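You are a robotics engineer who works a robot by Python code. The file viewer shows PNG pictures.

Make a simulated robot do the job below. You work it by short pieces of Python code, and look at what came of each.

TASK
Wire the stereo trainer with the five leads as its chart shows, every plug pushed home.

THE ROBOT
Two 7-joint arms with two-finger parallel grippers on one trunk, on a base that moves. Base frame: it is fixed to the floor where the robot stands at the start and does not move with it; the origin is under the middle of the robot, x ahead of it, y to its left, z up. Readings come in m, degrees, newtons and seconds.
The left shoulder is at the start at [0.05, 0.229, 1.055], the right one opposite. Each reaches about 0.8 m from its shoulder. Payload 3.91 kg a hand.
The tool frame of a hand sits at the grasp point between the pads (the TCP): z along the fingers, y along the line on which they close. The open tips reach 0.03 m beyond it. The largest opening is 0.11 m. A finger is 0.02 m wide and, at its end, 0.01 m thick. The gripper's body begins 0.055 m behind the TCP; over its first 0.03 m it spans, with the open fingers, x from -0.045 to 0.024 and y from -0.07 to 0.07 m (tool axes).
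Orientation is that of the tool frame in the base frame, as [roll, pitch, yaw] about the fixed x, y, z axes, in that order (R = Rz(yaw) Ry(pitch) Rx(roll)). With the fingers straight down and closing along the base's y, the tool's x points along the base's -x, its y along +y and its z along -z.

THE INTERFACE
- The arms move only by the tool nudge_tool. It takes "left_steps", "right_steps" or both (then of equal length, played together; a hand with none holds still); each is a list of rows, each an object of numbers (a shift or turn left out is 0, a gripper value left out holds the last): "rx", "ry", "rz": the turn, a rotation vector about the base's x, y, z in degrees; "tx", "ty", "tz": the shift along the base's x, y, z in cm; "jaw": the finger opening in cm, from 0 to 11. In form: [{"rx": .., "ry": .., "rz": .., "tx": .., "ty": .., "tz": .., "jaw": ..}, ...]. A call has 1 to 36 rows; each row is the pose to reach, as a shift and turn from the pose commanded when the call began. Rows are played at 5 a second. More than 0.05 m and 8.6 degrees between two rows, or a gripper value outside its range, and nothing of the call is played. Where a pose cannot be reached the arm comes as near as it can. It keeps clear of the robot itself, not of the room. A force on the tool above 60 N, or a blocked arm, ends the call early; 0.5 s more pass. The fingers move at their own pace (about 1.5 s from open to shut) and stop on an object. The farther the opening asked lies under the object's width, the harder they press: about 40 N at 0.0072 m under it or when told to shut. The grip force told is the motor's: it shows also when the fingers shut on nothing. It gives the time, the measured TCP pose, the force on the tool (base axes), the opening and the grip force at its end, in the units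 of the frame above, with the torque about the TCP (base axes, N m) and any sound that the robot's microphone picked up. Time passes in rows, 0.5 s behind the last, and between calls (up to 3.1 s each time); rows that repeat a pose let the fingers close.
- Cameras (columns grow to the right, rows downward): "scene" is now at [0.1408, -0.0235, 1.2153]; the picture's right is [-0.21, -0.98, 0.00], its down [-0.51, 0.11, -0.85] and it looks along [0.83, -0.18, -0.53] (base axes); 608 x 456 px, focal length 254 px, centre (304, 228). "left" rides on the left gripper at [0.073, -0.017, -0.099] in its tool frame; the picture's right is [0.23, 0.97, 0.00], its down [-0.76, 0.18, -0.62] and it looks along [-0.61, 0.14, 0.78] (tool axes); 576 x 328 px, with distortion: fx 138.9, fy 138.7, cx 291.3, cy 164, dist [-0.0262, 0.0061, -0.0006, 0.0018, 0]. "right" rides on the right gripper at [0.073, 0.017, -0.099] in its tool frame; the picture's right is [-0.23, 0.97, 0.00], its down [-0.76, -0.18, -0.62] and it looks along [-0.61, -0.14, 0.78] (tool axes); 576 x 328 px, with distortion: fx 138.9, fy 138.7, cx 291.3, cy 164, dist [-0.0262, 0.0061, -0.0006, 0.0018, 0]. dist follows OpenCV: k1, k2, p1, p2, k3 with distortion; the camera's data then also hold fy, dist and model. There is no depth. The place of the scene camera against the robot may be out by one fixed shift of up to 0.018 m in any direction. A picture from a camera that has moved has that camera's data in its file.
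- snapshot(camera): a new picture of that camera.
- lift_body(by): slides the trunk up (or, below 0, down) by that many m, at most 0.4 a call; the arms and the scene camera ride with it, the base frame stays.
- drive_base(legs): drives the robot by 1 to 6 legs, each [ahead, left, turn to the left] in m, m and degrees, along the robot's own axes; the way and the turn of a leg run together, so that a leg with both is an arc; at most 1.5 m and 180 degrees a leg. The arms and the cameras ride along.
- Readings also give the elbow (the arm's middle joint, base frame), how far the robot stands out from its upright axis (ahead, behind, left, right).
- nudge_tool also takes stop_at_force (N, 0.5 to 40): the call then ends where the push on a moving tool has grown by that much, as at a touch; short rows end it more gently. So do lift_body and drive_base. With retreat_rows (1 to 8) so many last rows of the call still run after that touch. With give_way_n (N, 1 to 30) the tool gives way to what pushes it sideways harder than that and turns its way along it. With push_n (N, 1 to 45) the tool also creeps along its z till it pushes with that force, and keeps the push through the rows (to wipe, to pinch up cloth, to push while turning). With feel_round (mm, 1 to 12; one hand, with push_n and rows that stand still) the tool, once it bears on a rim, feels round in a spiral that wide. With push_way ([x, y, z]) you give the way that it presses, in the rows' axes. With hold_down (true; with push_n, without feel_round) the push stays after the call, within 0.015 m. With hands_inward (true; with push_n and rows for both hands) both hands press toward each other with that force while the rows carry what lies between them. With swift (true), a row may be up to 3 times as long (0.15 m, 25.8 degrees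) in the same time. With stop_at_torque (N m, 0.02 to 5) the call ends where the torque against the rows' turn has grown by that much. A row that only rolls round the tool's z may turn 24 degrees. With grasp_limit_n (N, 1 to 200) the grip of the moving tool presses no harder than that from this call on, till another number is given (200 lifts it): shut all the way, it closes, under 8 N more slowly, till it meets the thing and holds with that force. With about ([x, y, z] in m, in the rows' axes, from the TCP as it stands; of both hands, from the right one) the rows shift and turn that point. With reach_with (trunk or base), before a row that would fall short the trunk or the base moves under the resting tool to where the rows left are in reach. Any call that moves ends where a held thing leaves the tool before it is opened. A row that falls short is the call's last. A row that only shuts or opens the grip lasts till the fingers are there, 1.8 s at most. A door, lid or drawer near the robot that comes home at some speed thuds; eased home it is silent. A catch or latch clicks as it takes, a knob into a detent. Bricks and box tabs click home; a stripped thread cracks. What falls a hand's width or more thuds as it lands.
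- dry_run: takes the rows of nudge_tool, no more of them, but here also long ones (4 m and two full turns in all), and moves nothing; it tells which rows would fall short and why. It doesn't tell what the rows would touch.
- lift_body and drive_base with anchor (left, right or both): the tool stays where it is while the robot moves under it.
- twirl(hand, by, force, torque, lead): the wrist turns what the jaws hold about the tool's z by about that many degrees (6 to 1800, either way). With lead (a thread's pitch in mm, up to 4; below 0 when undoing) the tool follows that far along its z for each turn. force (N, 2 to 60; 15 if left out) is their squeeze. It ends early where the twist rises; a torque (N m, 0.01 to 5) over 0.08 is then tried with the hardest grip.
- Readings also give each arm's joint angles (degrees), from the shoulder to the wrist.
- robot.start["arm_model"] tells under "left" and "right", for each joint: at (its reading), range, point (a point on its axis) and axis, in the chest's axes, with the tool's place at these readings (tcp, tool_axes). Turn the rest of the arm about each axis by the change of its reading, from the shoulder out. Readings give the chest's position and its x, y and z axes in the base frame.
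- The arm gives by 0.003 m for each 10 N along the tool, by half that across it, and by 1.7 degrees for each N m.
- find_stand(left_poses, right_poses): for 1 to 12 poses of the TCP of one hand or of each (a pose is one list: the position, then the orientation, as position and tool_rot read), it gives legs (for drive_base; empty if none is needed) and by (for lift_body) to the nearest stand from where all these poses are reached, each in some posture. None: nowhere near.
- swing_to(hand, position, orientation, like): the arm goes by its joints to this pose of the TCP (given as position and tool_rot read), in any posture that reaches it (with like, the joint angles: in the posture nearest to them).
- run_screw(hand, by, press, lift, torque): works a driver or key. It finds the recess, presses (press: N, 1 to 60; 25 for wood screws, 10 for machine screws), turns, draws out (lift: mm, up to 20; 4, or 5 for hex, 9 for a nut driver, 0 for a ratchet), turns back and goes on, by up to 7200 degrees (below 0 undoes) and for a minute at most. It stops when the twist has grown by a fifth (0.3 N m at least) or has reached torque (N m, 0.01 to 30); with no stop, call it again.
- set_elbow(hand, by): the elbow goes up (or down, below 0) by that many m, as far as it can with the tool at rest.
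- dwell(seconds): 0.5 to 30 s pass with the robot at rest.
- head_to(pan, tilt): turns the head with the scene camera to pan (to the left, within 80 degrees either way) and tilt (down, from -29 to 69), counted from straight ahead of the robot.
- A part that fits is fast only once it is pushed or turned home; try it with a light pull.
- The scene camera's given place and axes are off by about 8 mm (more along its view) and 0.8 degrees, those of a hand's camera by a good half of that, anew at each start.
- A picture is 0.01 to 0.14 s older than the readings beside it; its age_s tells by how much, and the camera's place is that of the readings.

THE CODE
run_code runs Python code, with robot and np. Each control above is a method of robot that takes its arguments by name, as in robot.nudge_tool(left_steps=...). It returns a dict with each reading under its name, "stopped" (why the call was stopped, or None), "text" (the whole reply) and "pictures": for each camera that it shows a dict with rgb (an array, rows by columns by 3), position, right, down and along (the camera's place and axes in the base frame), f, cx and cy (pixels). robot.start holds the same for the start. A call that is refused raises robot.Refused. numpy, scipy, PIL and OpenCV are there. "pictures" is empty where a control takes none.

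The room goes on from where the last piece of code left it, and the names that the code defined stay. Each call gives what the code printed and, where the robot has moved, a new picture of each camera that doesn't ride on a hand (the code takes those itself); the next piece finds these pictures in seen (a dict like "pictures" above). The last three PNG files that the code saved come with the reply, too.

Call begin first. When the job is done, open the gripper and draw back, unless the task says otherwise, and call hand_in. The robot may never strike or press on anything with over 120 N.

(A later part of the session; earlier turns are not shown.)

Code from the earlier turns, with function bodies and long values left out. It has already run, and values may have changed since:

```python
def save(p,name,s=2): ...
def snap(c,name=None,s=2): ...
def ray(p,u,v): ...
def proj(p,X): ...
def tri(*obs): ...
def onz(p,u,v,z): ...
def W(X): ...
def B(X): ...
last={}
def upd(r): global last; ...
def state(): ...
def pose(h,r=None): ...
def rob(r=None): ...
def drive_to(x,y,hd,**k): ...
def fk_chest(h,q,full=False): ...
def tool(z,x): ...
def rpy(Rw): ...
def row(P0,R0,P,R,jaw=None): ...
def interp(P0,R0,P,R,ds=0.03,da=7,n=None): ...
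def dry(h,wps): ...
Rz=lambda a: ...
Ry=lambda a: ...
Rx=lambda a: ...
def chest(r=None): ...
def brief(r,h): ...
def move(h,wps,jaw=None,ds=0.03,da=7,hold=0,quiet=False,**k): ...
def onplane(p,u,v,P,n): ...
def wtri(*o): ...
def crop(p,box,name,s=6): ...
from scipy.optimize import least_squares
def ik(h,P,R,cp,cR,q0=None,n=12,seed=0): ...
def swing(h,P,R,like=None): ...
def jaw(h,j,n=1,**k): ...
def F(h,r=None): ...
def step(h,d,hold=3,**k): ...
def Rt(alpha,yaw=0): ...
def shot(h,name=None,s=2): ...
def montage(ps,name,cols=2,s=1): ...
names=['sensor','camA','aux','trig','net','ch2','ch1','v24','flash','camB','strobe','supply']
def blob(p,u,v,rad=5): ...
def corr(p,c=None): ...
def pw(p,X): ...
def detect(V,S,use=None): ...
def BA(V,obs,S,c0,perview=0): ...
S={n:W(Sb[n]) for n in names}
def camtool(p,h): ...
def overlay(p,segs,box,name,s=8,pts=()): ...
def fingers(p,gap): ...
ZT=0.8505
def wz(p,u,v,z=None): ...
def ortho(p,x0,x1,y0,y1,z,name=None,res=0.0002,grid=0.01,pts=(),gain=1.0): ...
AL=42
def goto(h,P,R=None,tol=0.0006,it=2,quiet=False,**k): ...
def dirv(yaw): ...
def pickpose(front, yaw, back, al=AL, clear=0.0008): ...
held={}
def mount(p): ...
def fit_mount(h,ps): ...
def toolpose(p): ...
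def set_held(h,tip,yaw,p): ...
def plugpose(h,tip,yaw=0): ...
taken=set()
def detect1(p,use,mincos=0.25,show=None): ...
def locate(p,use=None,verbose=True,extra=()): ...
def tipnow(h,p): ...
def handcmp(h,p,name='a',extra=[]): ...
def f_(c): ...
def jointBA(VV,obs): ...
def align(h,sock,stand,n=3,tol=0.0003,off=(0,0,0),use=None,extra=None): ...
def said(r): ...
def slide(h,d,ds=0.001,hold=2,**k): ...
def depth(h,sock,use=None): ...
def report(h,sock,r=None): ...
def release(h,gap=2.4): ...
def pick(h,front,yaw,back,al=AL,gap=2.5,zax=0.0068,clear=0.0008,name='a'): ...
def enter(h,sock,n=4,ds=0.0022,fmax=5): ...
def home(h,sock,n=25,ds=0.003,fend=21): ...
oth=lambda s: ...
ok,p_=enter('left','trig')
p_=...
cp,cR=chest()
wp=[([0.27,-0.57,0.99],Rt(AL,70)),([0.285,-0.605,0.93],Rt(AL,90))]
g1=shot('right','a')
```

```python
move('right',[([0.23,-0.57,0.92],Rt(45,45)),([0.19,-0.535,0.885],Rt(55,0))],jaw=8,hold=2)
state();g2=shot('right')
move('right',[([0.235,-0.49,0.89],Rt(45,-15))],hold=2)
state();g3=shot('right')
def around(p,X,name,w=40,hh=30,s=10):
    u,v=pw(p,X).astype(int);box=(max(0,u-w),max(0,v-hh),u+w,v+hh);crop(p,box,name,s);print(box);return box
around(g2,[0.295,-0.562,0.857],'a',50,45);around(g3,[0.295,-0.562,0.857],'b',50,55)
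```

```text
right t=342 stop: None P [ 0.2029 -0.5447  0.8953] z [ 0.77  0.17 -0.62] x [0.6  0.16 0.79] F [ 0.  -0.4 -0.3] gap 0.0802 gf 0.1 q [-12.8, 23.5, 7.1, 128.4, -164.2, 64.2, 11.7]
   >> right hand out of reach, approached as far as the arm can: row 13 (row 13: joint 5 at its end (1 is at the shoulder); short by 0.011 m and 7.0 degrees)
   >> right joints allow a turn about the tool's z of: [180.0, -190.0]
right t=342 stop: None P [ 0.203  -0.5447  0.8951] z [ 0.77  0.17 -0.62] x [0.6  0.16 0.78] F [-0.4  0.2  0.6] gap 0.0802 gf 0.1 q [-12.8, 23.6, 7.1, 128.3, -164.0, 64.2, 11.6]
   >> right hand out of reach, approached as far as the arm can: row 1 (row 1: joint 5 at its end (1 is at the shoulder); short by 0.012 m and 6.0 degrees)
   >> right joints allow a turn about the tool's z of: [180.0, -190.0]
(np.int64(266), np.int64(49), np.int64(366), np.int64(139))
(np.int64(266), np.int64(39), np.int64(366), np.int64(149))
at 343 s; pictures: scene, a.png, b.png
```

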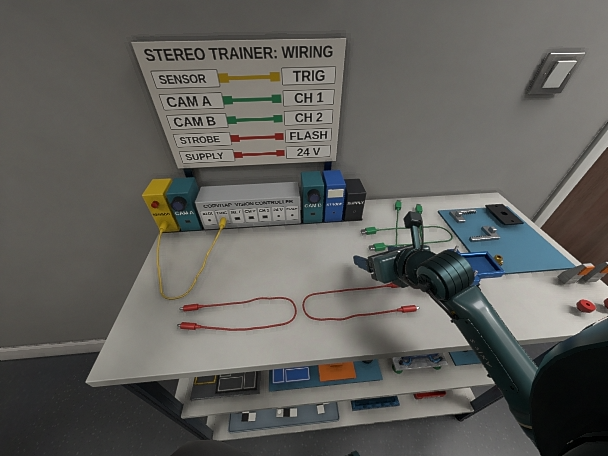

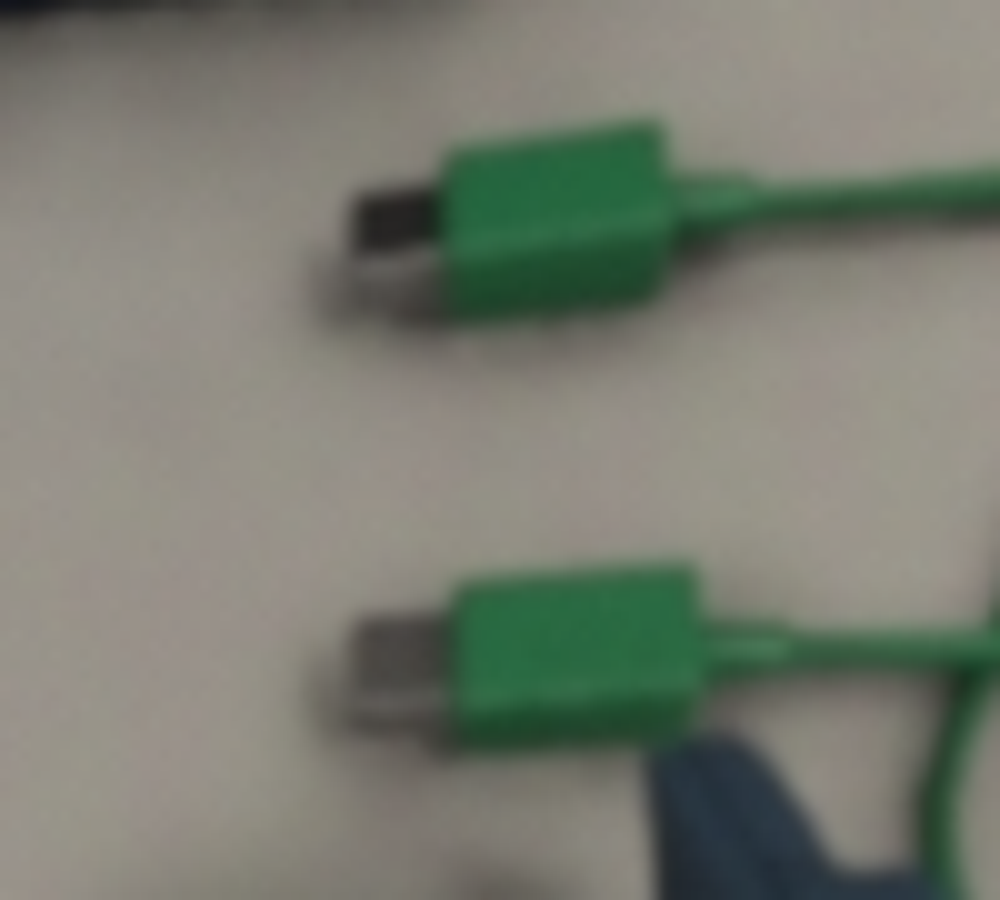

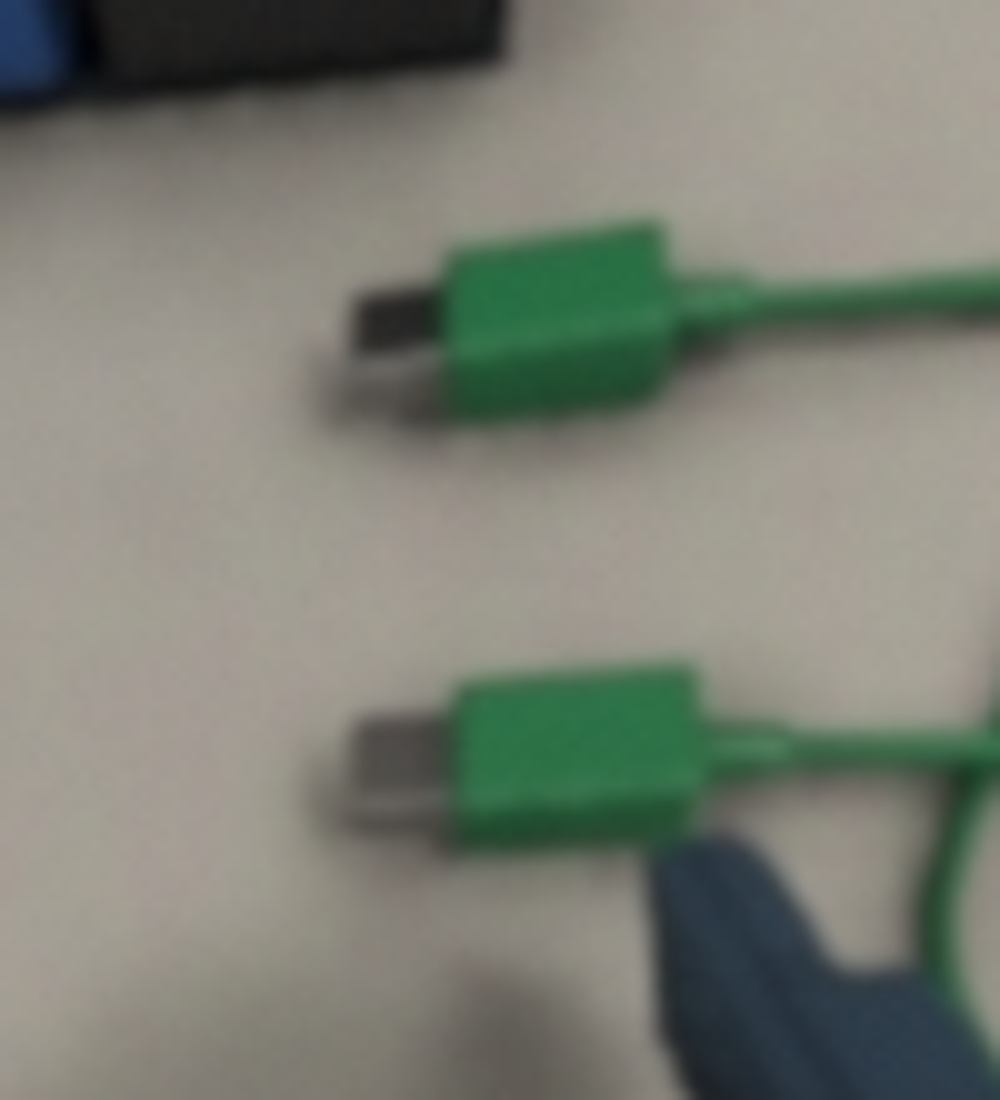

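```python
print('elbow',W(last['right_elbow']))
P,R=pose('right')
move('right',[(P+[0.01,0,0.06],R),([0.25,-0.56,0.98],Rt(42,40))],stop_at_force=6)
r=upd(robot.set_elbow(hand='right',by=0.15));brief(r,'right');print('elbow',W(last['right_elbow']))
def cp_(box,s,u,v): return (box[0]+(u+.5)/s-.5,box[1]+(v+.5)/s-.5)
b=(266,49)
pts={'tfF':(443,157),'tbF':(663,121),'tbN':(677,205),'tfN':(448,250),'bfN':(452,321),'bbN':(660,298),'ntF':(352,194),'ntN':(358,257)}
pts2={'tfF':(457,583),'tbF':(696,563),'tbN':(706,683),'tfN':(456,703),'bfN':(458,752),'ntF':(350,620),'ntN':(350,700)}
def model(x,k):
    fx,fy,yaw,L,Wd,H,nl,nw,nh=x
    a=dirv(yaw);l=np.array([-a[1],a[0],0]);o=np.array([fx,fy,ZT]);up=np.array([0,0,1.])
    sN=1 if k[2]=='N' else -1
    if k[0]=='n':return o+a*nl+sN*l*nw/2+up*(H/2+nh/2)
    return o-a*(L if k[1]=='b' else 0)+sN*l*Wd/2+up*(H if k[0]=='t' else 0)
def f_(x):
    res=[]
    for j,pp in enumerate([pts,pts2]):
        xx=np.r_[x[3*j:3*j+3],x[6:]]
        res+=[pw(g2,model(xx,k))-cp_(b,10,*v) for k,v in pp.items()]
    return np.concatenate(res)
r=least_squares(f_,[0.33,-0.55,95,0.267,-0.556,95,0.027,0.016,0.014,0.012,0.0117,0.008],x_scale=[.001,.001,1]*2+[.001]*6);print(r.x*1000,r.fun.round(1))
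```

```text
elbow [-0.1995 -0.689   0.9023]
right t=348 stop: None P [ 0.2495 -0.5607  0.9799] z [ 0.51  0.43 -0.74] x [0.57 0.47 0.67] F [ 0.8 -0.6  1.1] gap 0.0802 gf 0.1 q [8.7, 43.1, 10.3, 115.7, -121.8, 82.5, -9.9]
   >> right joints allow a turn about the tool's z of: [220.0, -170.0]
right t=349 stop: None P [ 0.2494 -0.5614  0.9796] z [ 0.51  0.43 -0.74] x [0.57 0.47 0.67] F [ 0.4 -0.7 -0.3] gap 0.0802 gf 0.0 q [11.9, 77.2, -16.0, 115.8, -106.6, 50.2, 5.7]
elbow [-0.0769 -0.8369  1.1108]
[  328.303   -551.9687 96982.3901   266.1155  -556.8156 94823.5087    27.0577    14.5803    12.2095    11.9059    10.2701     9.1517] [-0.  -0.3  0.  -0.3 -0.2  0.7  0.2 -0.3  0.1  0.4  0.3 -0.4 -0.1 -0.  -0.4  0.2 -0.4  0.4 -0.   0.2 -0.2 -0.2  0.  -0.3  0.1  0.1  0.2 -0.   0.2 -0.2]
at 349 s; pictures: scene
```

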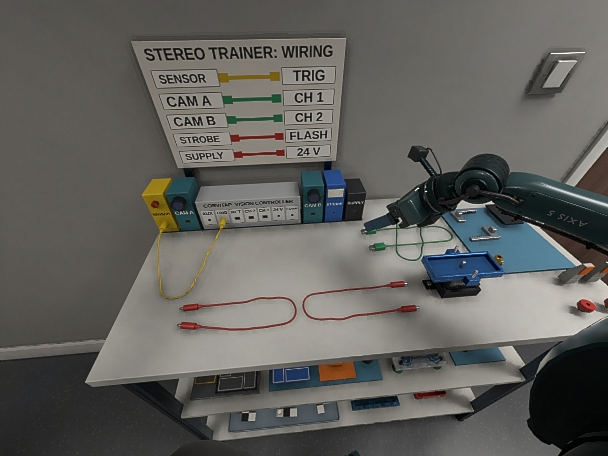

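```python
Pp,Rp=pickpose([0.2673,-0.557],95,0.0185)
wp=[(Pp+[0,0,0.08],Rp),(Pp+[0,0,0.022],Rp)]
dry('right',wp+[(Pp,Rp)])
move('right',wp,jaw=2.8,hold=2,stop_at_force=6);print('elbow',W(last['right_elbow']))
state();g1=shot('right')
ortho(g1,0.235,0.305,-0.61,-0.52,ZT+0.013,'a',res=0.0001);
```

```text
every row is in reach
right t=354 stop: None P [ 0.2695 -0.5886  0.9022] z [-0.06  0.67 -0.74] x [-0.06  0.74  0.67] F [-0.1 -0.4  0.1] gap 0.0283 gf 0.1 q [33.1, 56.2, -25.7, 72.3, -78.6, 85.6, -81.8]
   >> right joints allow a turn about the tool's z of: [250.0, -90.0]
elbow [-0.0142 -0.7694  1.0397]
at 354 s; pictures: scene, a.png
```

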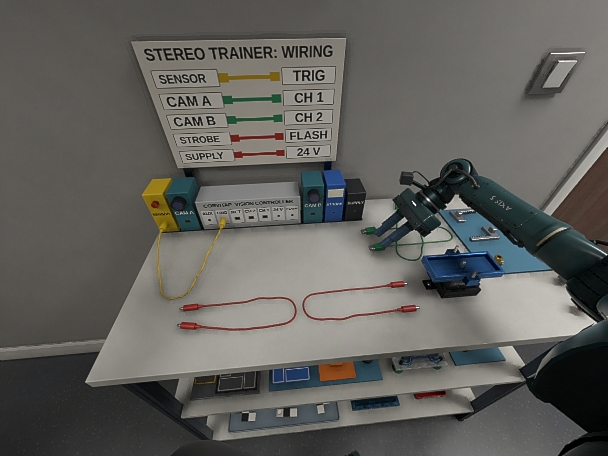

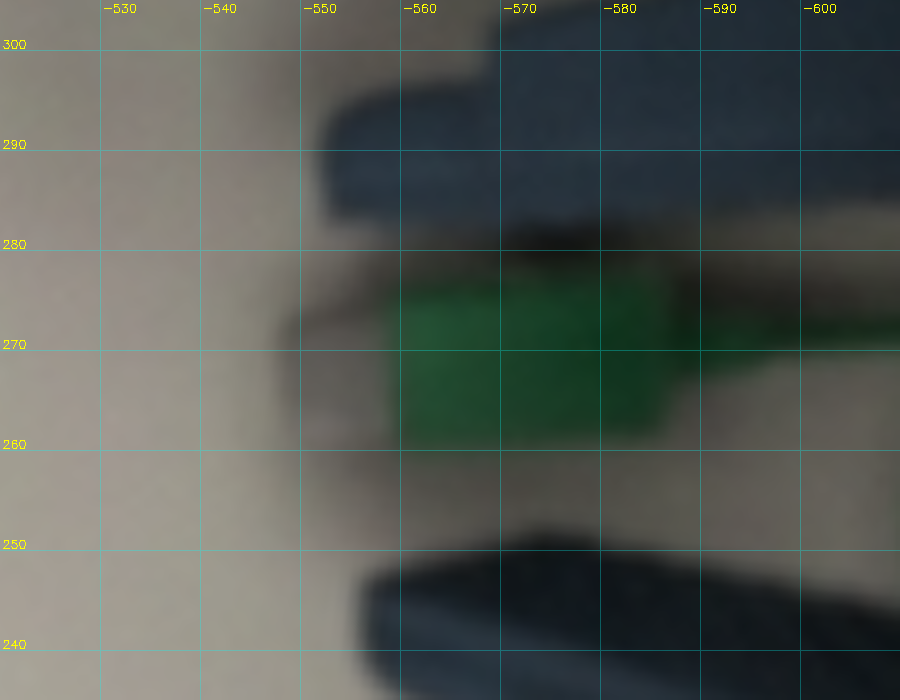

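```python
r=upd(robot.set_elbow(hand='right',by=0.06));brief(r,'right');print('elbow',W(last['right_elbow']))
g3=pick('right',[0.268,-0.5583],94.5,0.0185,gap=2.7,zax=0.0105)
```

```text
right t=355 stop: None P [ 0.2697 -0.5881  0.9026] z [-0.06  0.67 -0.74] x [-0.06  0.74  0.67] F [-0.2 -0.5 -0.7] gap 0.0283 gf 0.0 q [49.6, 65.2, -57.5, 72.1, -61.0, 73.7, -86.3]
elbow [-0.0046 -0.7917  1.0979]
[] [-0.2  0.1 -0.2]
right t=361 stop: None P [ 0.2688 -0.5909  0.8799] z [-0.05  0.67 -0.74] x [-0.06  0.74  0.67] F [ 0.  -0.  -0.2] gap 0.0158 gf 40.4 q [47.2, 64.1, -57.5, 70.1, -60.9, 71.9, -88.7]
   >> right joints allow a turn about the tool's z of: [270.0, -80.0]
pose err [ 1.5  0.4 -1. ] [-1.6 -1.5 -0.4]
at 362 s; pictures: scene, a.png
```

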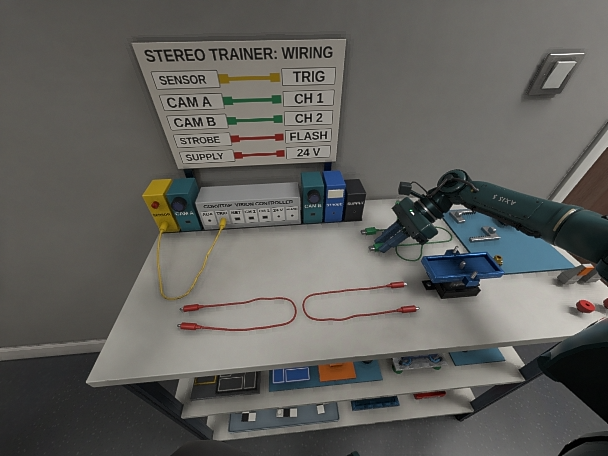

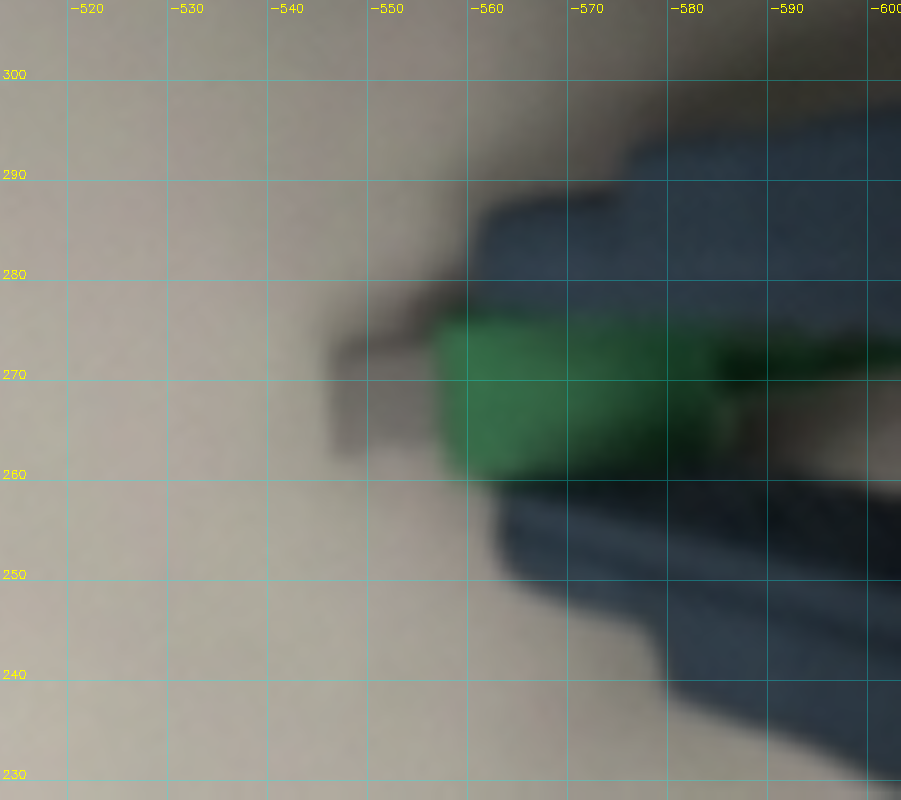

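```python
set_held('right',[0.268,-0.5463,ZT+0.0065],94.3,g3)
P,R=pose('right')
move('right',[(P+[0,0,0.05],R),([0.25,-0.53,0.98],Rt(AL,60)),([0.23,-0.43,0.98],Rt(AL,25))],ds=0.02)
print('elbow',W(last['right_elbow']))
sc=shot('scene');crop(sc,(250,150,530,350),'b',4)
```

```text
tip in tool [16.9826 -0.6577 45.1744] alpha 41.92710387063466 side 0.24606263704616244
right t=365 stop: None P [ 0.2316 -0.4281  0.9811] z [ 0.61  0.28 -0.74] x [0.68 0.3  0.67] F [ 0.1 -0.3 -0.5] gap 0.0155 gf 39.6 q [57.1, 59.7, -64.4, 124.1, -138.6, 69.5, 55.3]
   >> right joints allow a turn about the tool's z of: [160.0, -260.0]
elbow [ 0.0227 -0.7681  1.094 ]
at 365 s; pictures: scene, b.png
```

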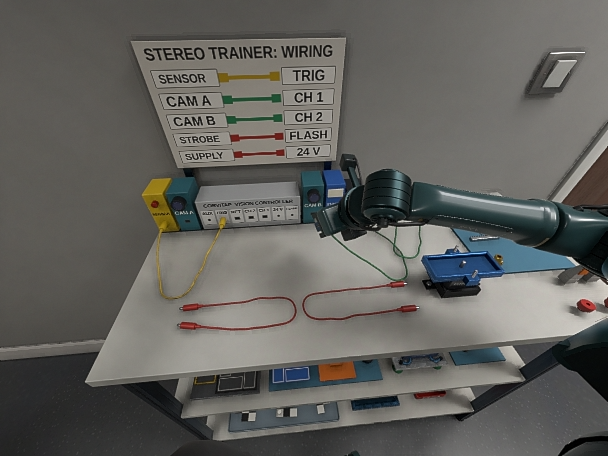

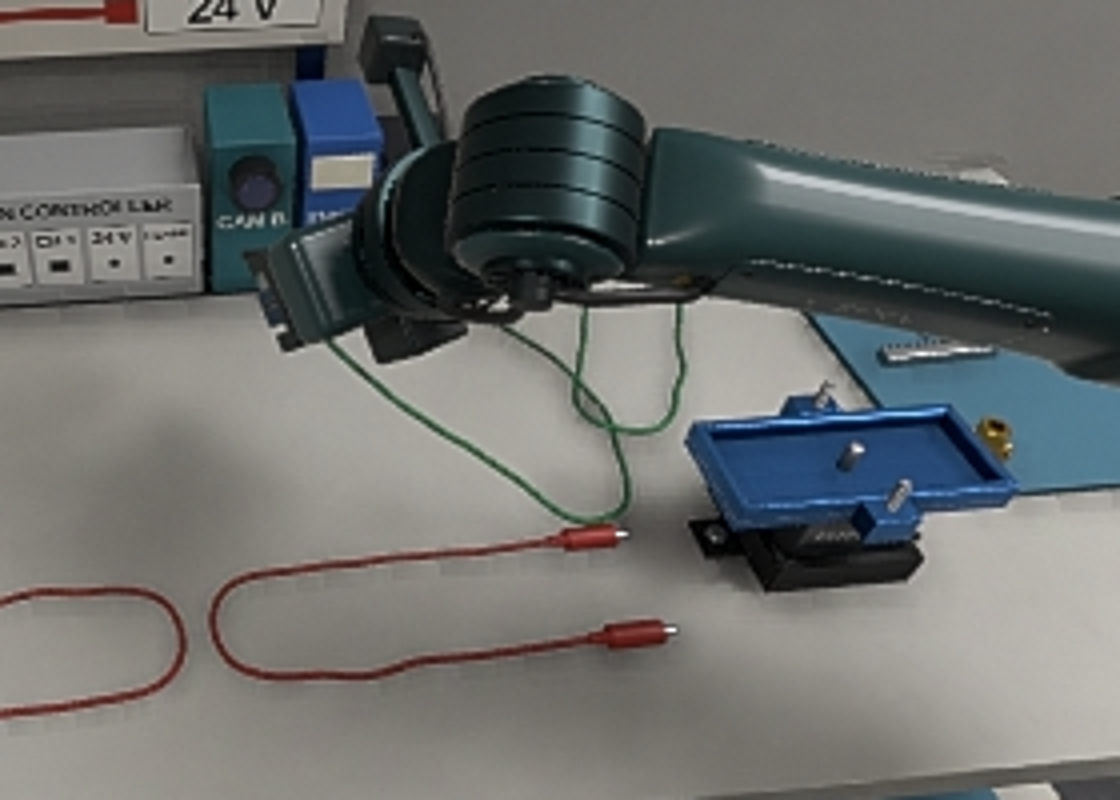

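```python
drive_to(-0.30,-0.20,15,stop_at_force=10)
sc=shot('scene');crop(sc,(250,150,608,380),'a',3)
drive_to(-0.30,-0.04,15,stop_at_force=10)
brief(last,'right');brief(last,'left')
sc=shot('scene');crop(sc,(250,150,608,380),'b',3)
```

```text
drive None (array([-0.3018, -0.2036]), np.float64(15.349999999999998))
drive None (array([-0.2996, -0.038 ]), np.float64(14.649999999999999))
right t=373 stop: None P [ 0.232  -0.1245  0.9798] z [ 0.61  0.28 -0.74] x [0.68 0.3  0.67] F [ 0.6 -0.3 -0.5] gap 0.0158 gf 40.2 q [57.0, 59.8, -64.4, 124.1, -138.4, 69.4, 55.1]
left t=373 stop: None P [0.0361 0.3793 1.0514] z [ 0.67 -0.08 -0.74] x [ 0.73 -0.09  0.67] F [ 0.9 -0.7 -0.7] gap 0.0244 gf 0.2 q [87.5, 90.8, -85.7, 129.7, -103.9, 51.3, 22.3]
at 373 s; pictures: scene, a.png, b.png
```

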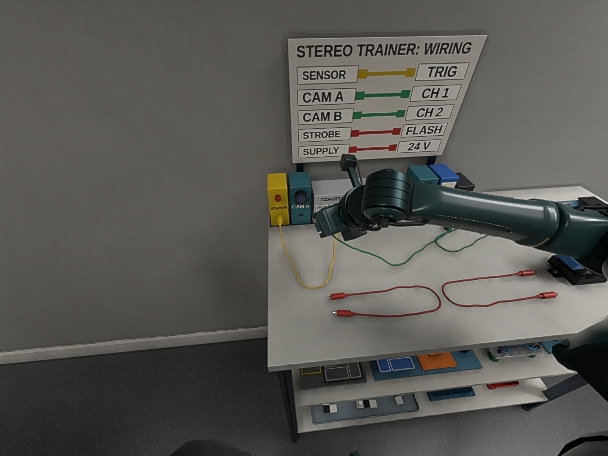

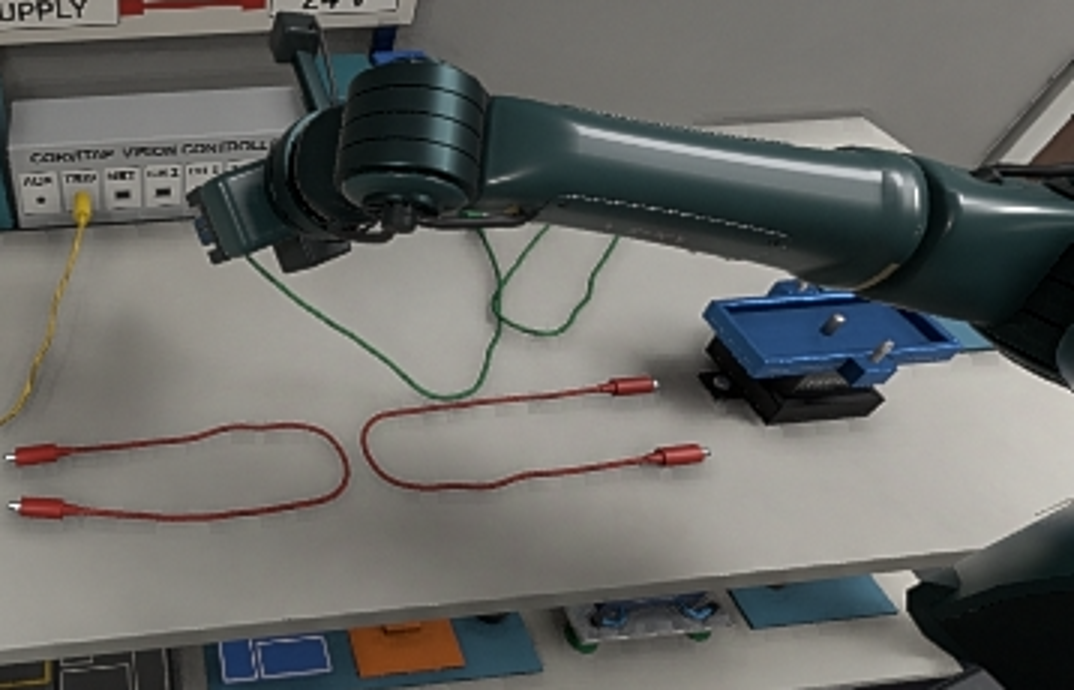

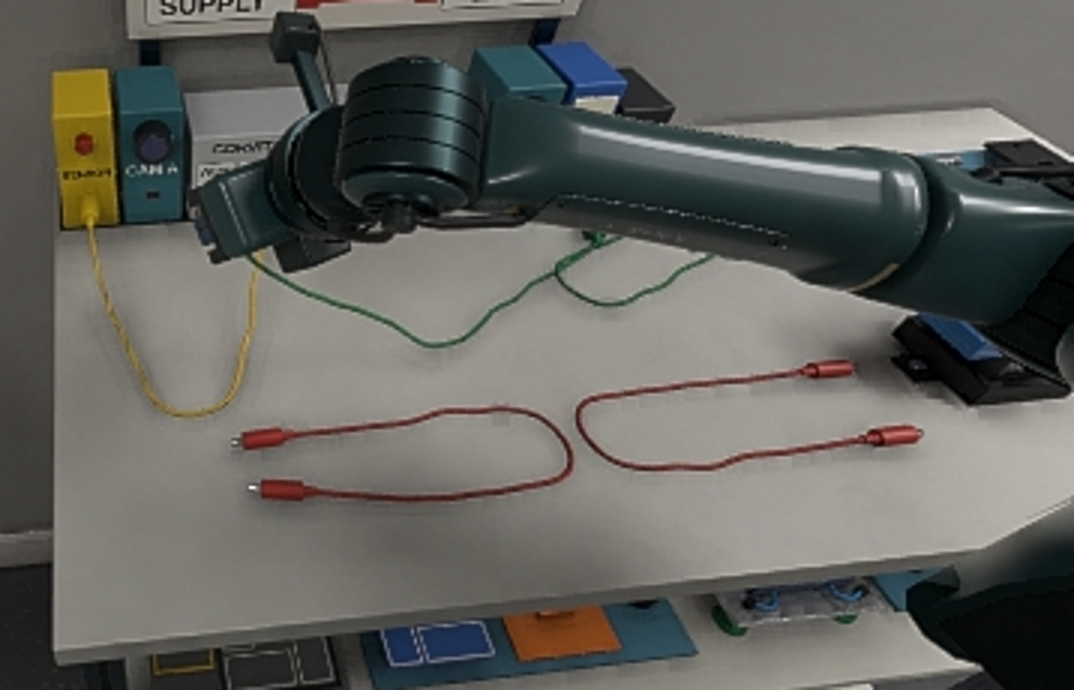

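```python
P,R=plugpose('right',S['camA']+[-0.025,0,0])
wp=[(P+[-0.03,0,0.03],R),(P,R)]
dry('right',wp+[(P+[0.04,0,0],R)])
move('right',wp,ds=0.02,hold=2,stop_at_force=6)
wl=[([0.2,0.2,1.0],Rt(50,-40)),([0.30,0.075,0.885],Rt(62,-62))]
dry('left',wl)
pr=align('right','camA',0.02,n=1)
save(pr,'b');handcmp('right',pr,extra=[S['camA']])
```

```text
every row is in reach
right t=379 stop: None P [ 0.307  -0.0765  0.9123] z [ 0.67  0.   -0.74] x [0.74 0.   0.67] F [0.  0.3 0.1] gap 0.0158 gf 39.8 q [56.1, 36.3, -68.4, 98.5, -156.4, 80.1, 73.1]
   >> right joints allow a turn about the tool's z of: [110.0, -290.0]
every row is in reach
loc ['camA', 'aux', 'net', 'ch2', 'ch1'] shift [ 0.17 -0.07  0.11] res [-0.04 -0.   -0.02 -0.06  0.08 -0.02  0.05  0.01 -0.06  0.04]
tip err mm [-5.18  0.08  0.49] rot err [-0.13  0.06 -0.03]
tip err mm [0.06 0.36 1.57]
at 381 s; pictures: scene, b.png, a.png
```

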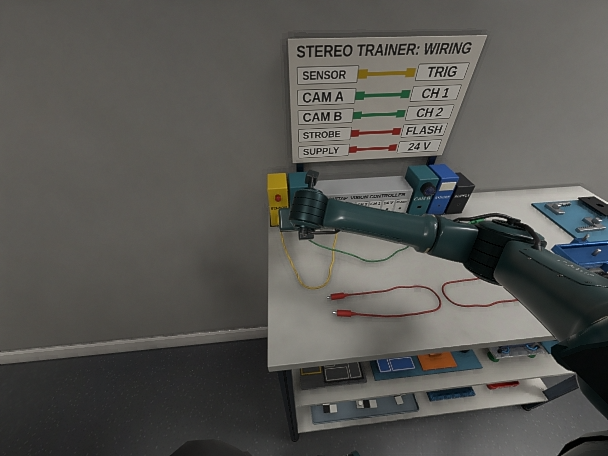

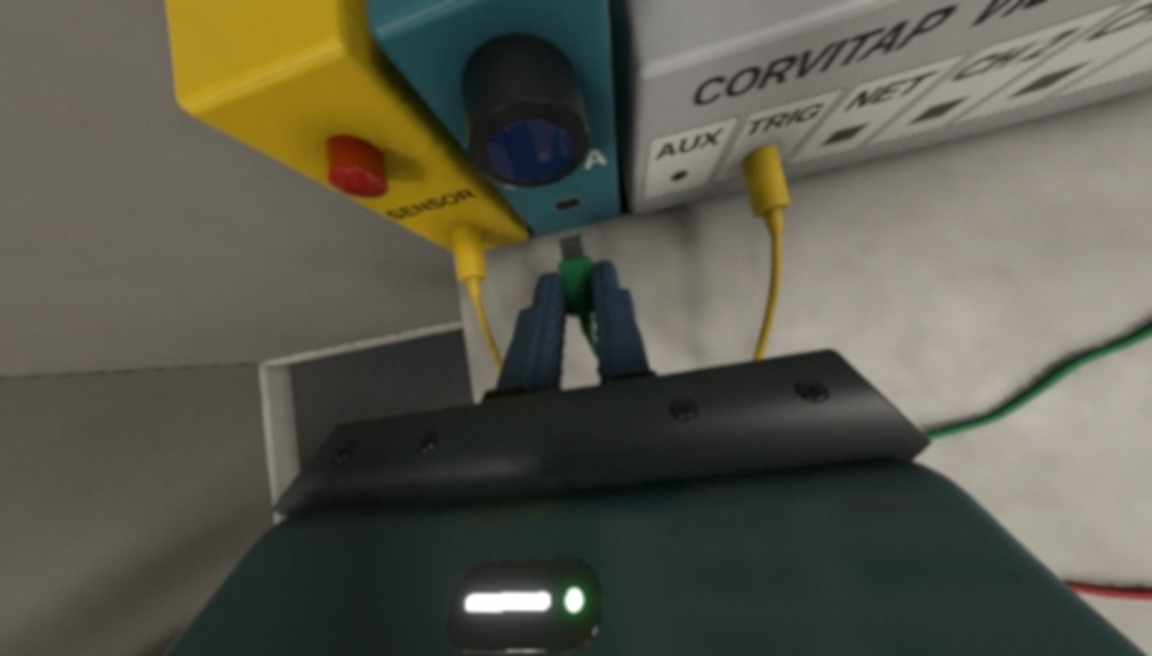

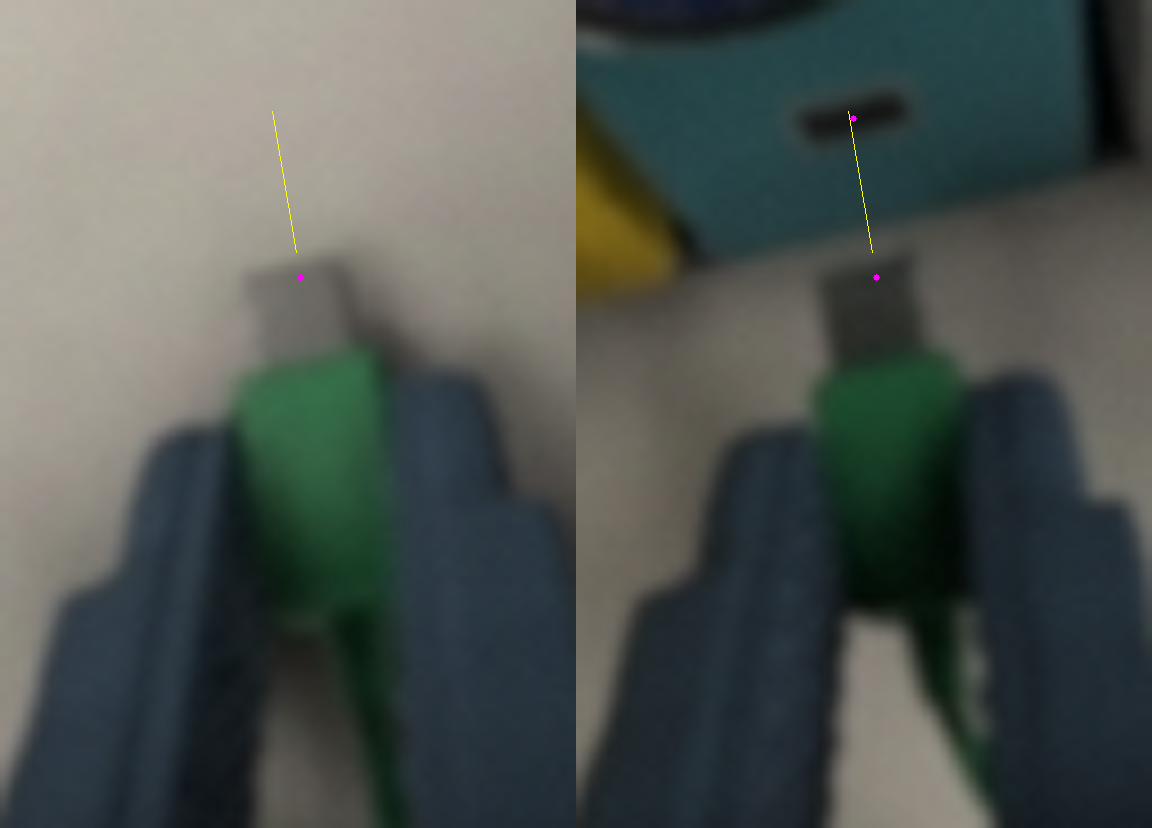

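```python
def boxsegs(h,p,L=0.012,w=0.0117,hh=0.008,back=0):
    P,R=toolpose(p);t,a=tipnow(h,p);l=np.cross([0,0,1],a);l=R[:,1]*np.sign(R[:,1]@l);u=np.cross(a,l)
    c=lambda i,j,k:t-a*(back+L*i)+l*w/2*j+u*hh/2*k
    s=[]
    for j in(1,-1):
        for k in(1,-1):s.append((c(0,j,k),c(1,j,k)))
    for i in(0,1):
        for j in(1,-1):s+=[(c(i,j,1),c(i,j,-1)),(c(i,1,j),c(i,-1,j))]
    return s
def sockbox(n,w=0.0125,hh=0.009):
    c=lambda j,k:S[n]+[0,j*w/2,k*hh/2]
    return [(c(1,1),c(1,-1)),(c(1,-1),c(-1,-1)),(c(-1,-1),c(-1,1)),(c(-1,1),c(1,1))]
def twoview(h,ph,po,segs,name='a',w=28,s=12):
    t,a=tipnow(h,ph);ims=[]
    for q_ in(ph,po):
        u,v=pw(q_,t).astype(int);v=max(v,w);u=max(u,w);box=(u-w,v-w,u+w,v+w)
        ims+=[overlay(q_,[],box,None,s=s//1),overlay(q_,segs,box,None,s=s)]
    montage(ims,name,2,0.85)
move('left',wl,hold=2,stop_at_force=6)
pr=align('right','camA',0.012,n=2)
pl=locate(shot('left'));save(pl,'b')
twoview('right',pr,pl,boxsegs('right',pr)+sockbox('camA'))
```

```text
left t=399 stop: None P [0.301  0.0751 0.8856] z [ 0.41 -0.78 -0.47] x [ 0.22 -0.41  0.88] F [-0.2  0.3 -0.2] gap 0.0244 gf 0.1 q [59.7, 12.0, -69.1, 49.7, -62.3, 44.0, -72.9]
   >> left joints allow a turn about the tool's z of: [100.0, -290.0]
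loc ['camA', 'aux', 'net', 'ch2', 'ch1'] shift [ 0.29 -0.18  0.79] res [-0.14 -0.06  0.04 -0.05  0.15 -0.01 -0.02  0.04 -0.02  0.03]
tip err mm [-7.89  0.18  1.48] rot err [-0.21  0.06 -0.05]
tip err mm [-0.59  0.55 -0.33] rot err [-0.26  0.17 -0.1 ]
tip err mm [-0.11  0.07  0.66]
loc ['camA'] shift [-0.89 -0.69  0.69] res [ 0.07 -0.02]
at 402 s; pictures: scene, b.png, a.png
```

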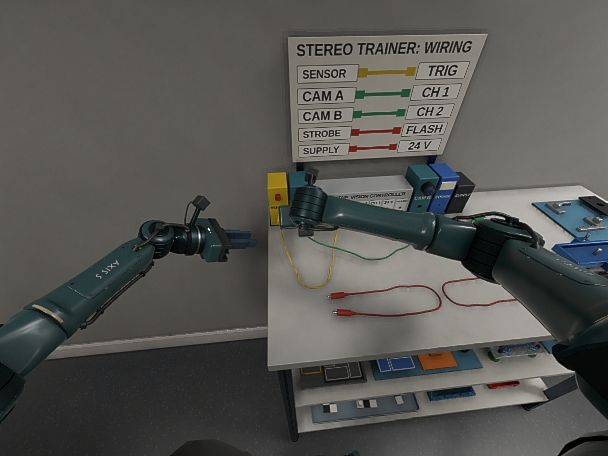

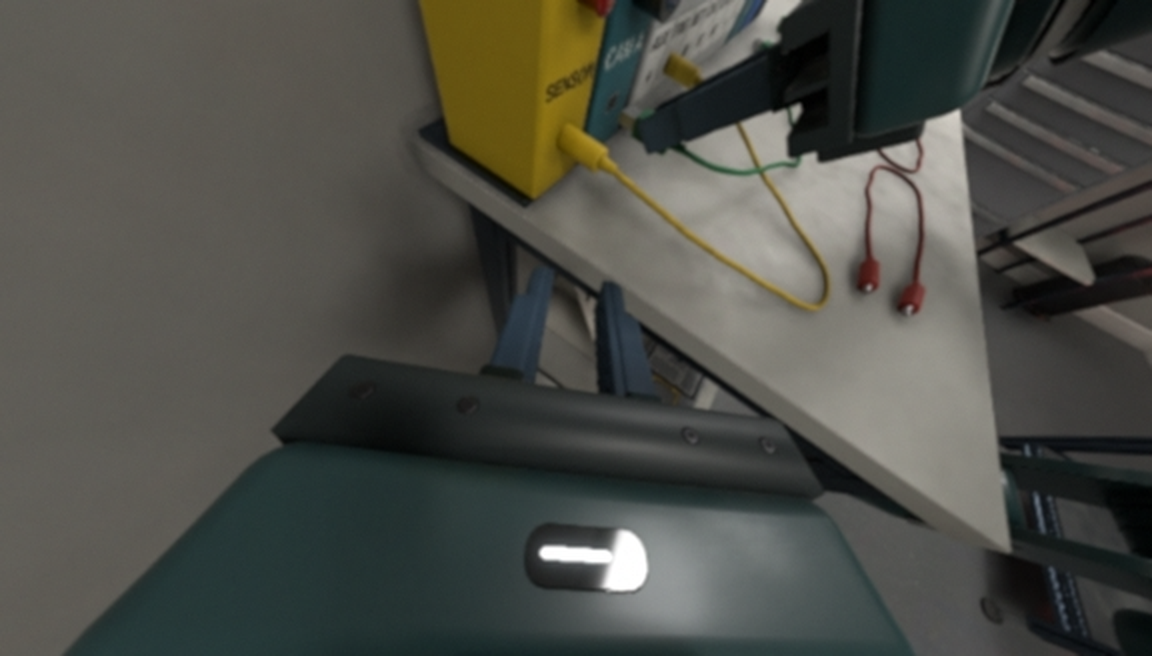

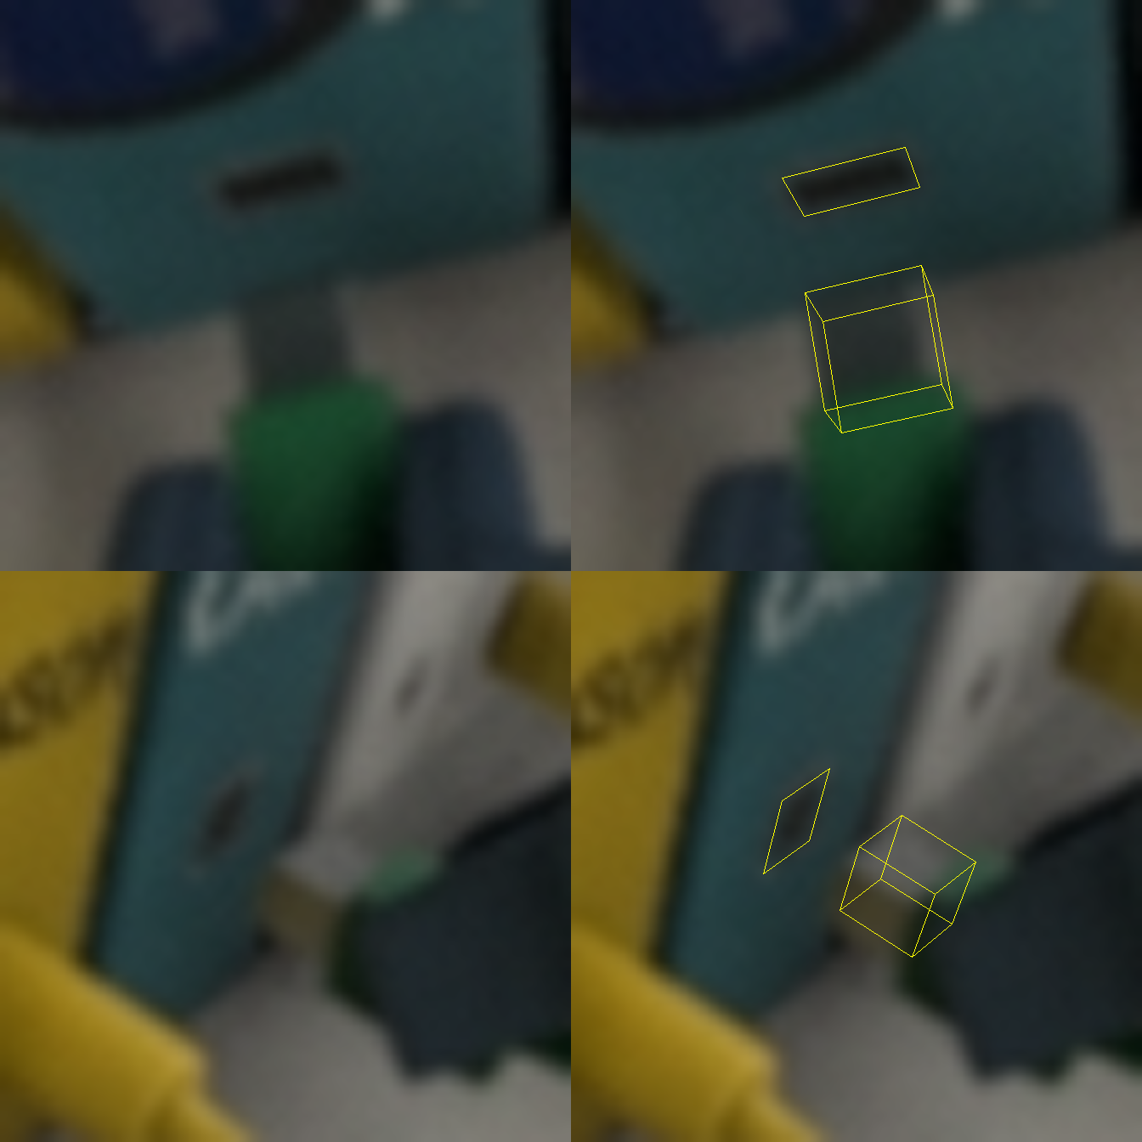

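```python
def adjust(h,p,d):
    P,R=toolpose(p);held[h]['tip']=held[h]['tip']+R.T@np.array(d)
adjust('right',pr,[0.0003,0.0006,-0.0014])
pr=align('right','camA',0.008,n=2)
pl=locate(shot('left'))
twoview('right',pr,pl,boxsegs('right',pr)+sockbox('camA'),w=22,s=15)
```

```text
loc ['camA', 'aux', 'net', 'ch2', 'ch1'] shift [-1.32  0.26  0.7 ] res [-0.3   0.09  0.04 -0.07  0.06 -0.03  0.16 -0.05 -0.09  0.1 ]
tip err mm [-3.88  0.73 -0.74] rot err [-0.29  0.11 -0.12]
tip err mm [ 0.16 -0.72 -0.85] rot err [-0.32  0.08 -0.1 ]
tip err mm [0.44 0.35 0.43]
loc ['camA'] shift [ 0.08 -0.31  2.29] res [ 0.02 -0.04]
at 405 s; pictures: scene, a.png
```

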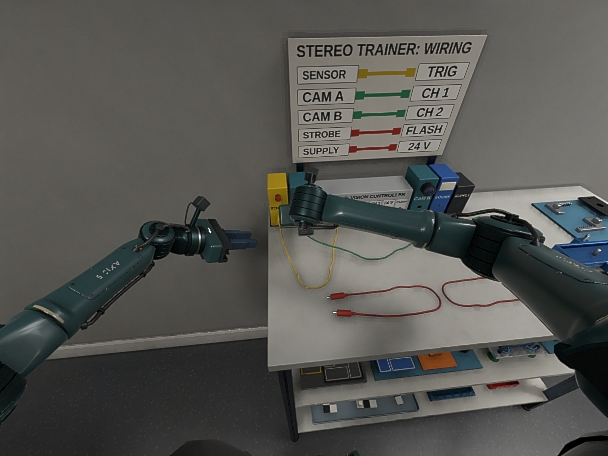

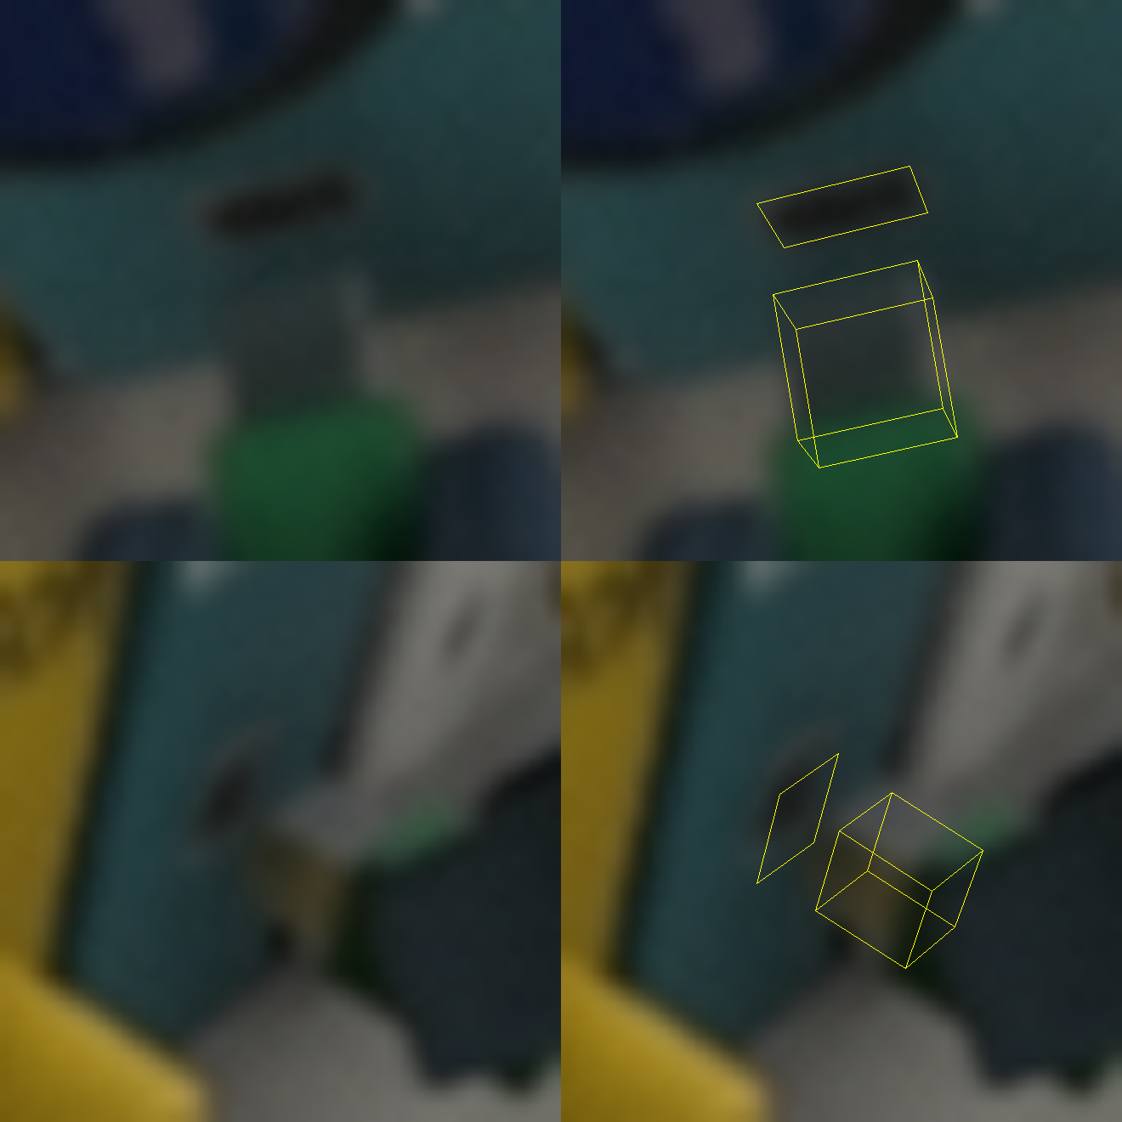

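```python
slide('right',[0.004,-0.0002,0.0]);report('right','camA')
ok,p_=enter('right','camA',n=5,ds=0.0016,fmax=4)
pl=shot('left');crop(pl,(280,30,350,90),'a',12)
```

```text
tip [-3.5  0.6  0.4] F [-0.2 -0.2  0.3] T [-0.02 -0.02  0.  ] []
tip [-2.   0.2  0. ] F [ 0.1 -0.3 -0. ] T [ 0.03 -0.02  0.02] []
tip [-0.4 -0.1 -0.1] F [-0.1  0.3  0. ] T [-0.01  0.02  0.01] []
tip [ 0.6 -0.1  0.3] F [-0.3 -0.2  0.2] T [-0.01 -0.03 -0.03] []
tip [1.3 0.1 0.2] F [-2.  -1.   1.6] T [-0.03  0.03 -0.02] []
tip [2.3 0.3 0.5] F [-3.8 -1.6  0.8] T [-0.02  0.03 -0.08] []
at 412 s; pictures: scene, a.png
```

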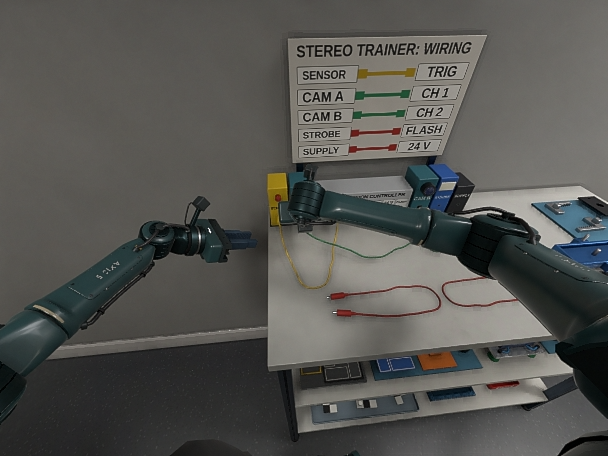

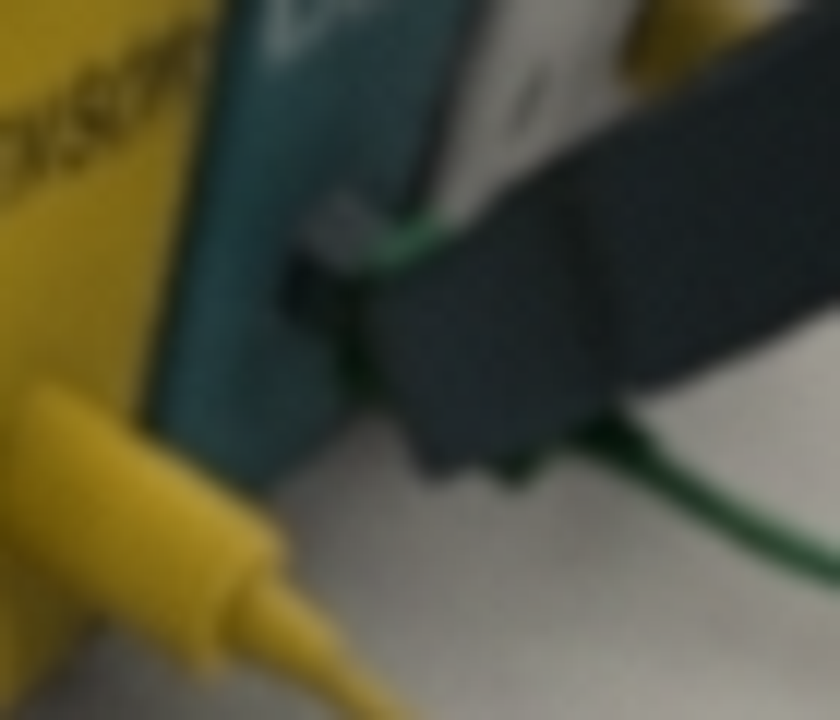

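```python
slide('right',[0.001,-0.0004,0.0003]);report('right','camA')
p_=home('right','camA',n=5,ds=0.002,fend=12)
```

```text
tip [ 3.9 -0.   0.3] F [-4.  -0.7  0.7] T [0.01 0.06 0.  ] []
tip [ 5.2 -0.3 -0.2] F [-3.8 -1.2  0.5] T [-0.01  0.08 -0.01] []
tip [6.2 0.  0.4] F [-7.4 -0.9  0.7] T [ 0.    0.14 -0.02] []
tip [ 7.1 -0.1 -0.3] F [-9.3 -0.5  1.3] T [-0.01  0.12  0.  ] []
tip [ 9.8 -0.2 -0.3] F [-10.1  -1.    0.9] T [-0.03  0.2   0.01] []
tip [11.5 -0.2 -0.7] F [-9.1 -1.3  2.3] T [-0.    0.13 -0.02] ['heard: snap']
at 419 s; pictures: scene
```

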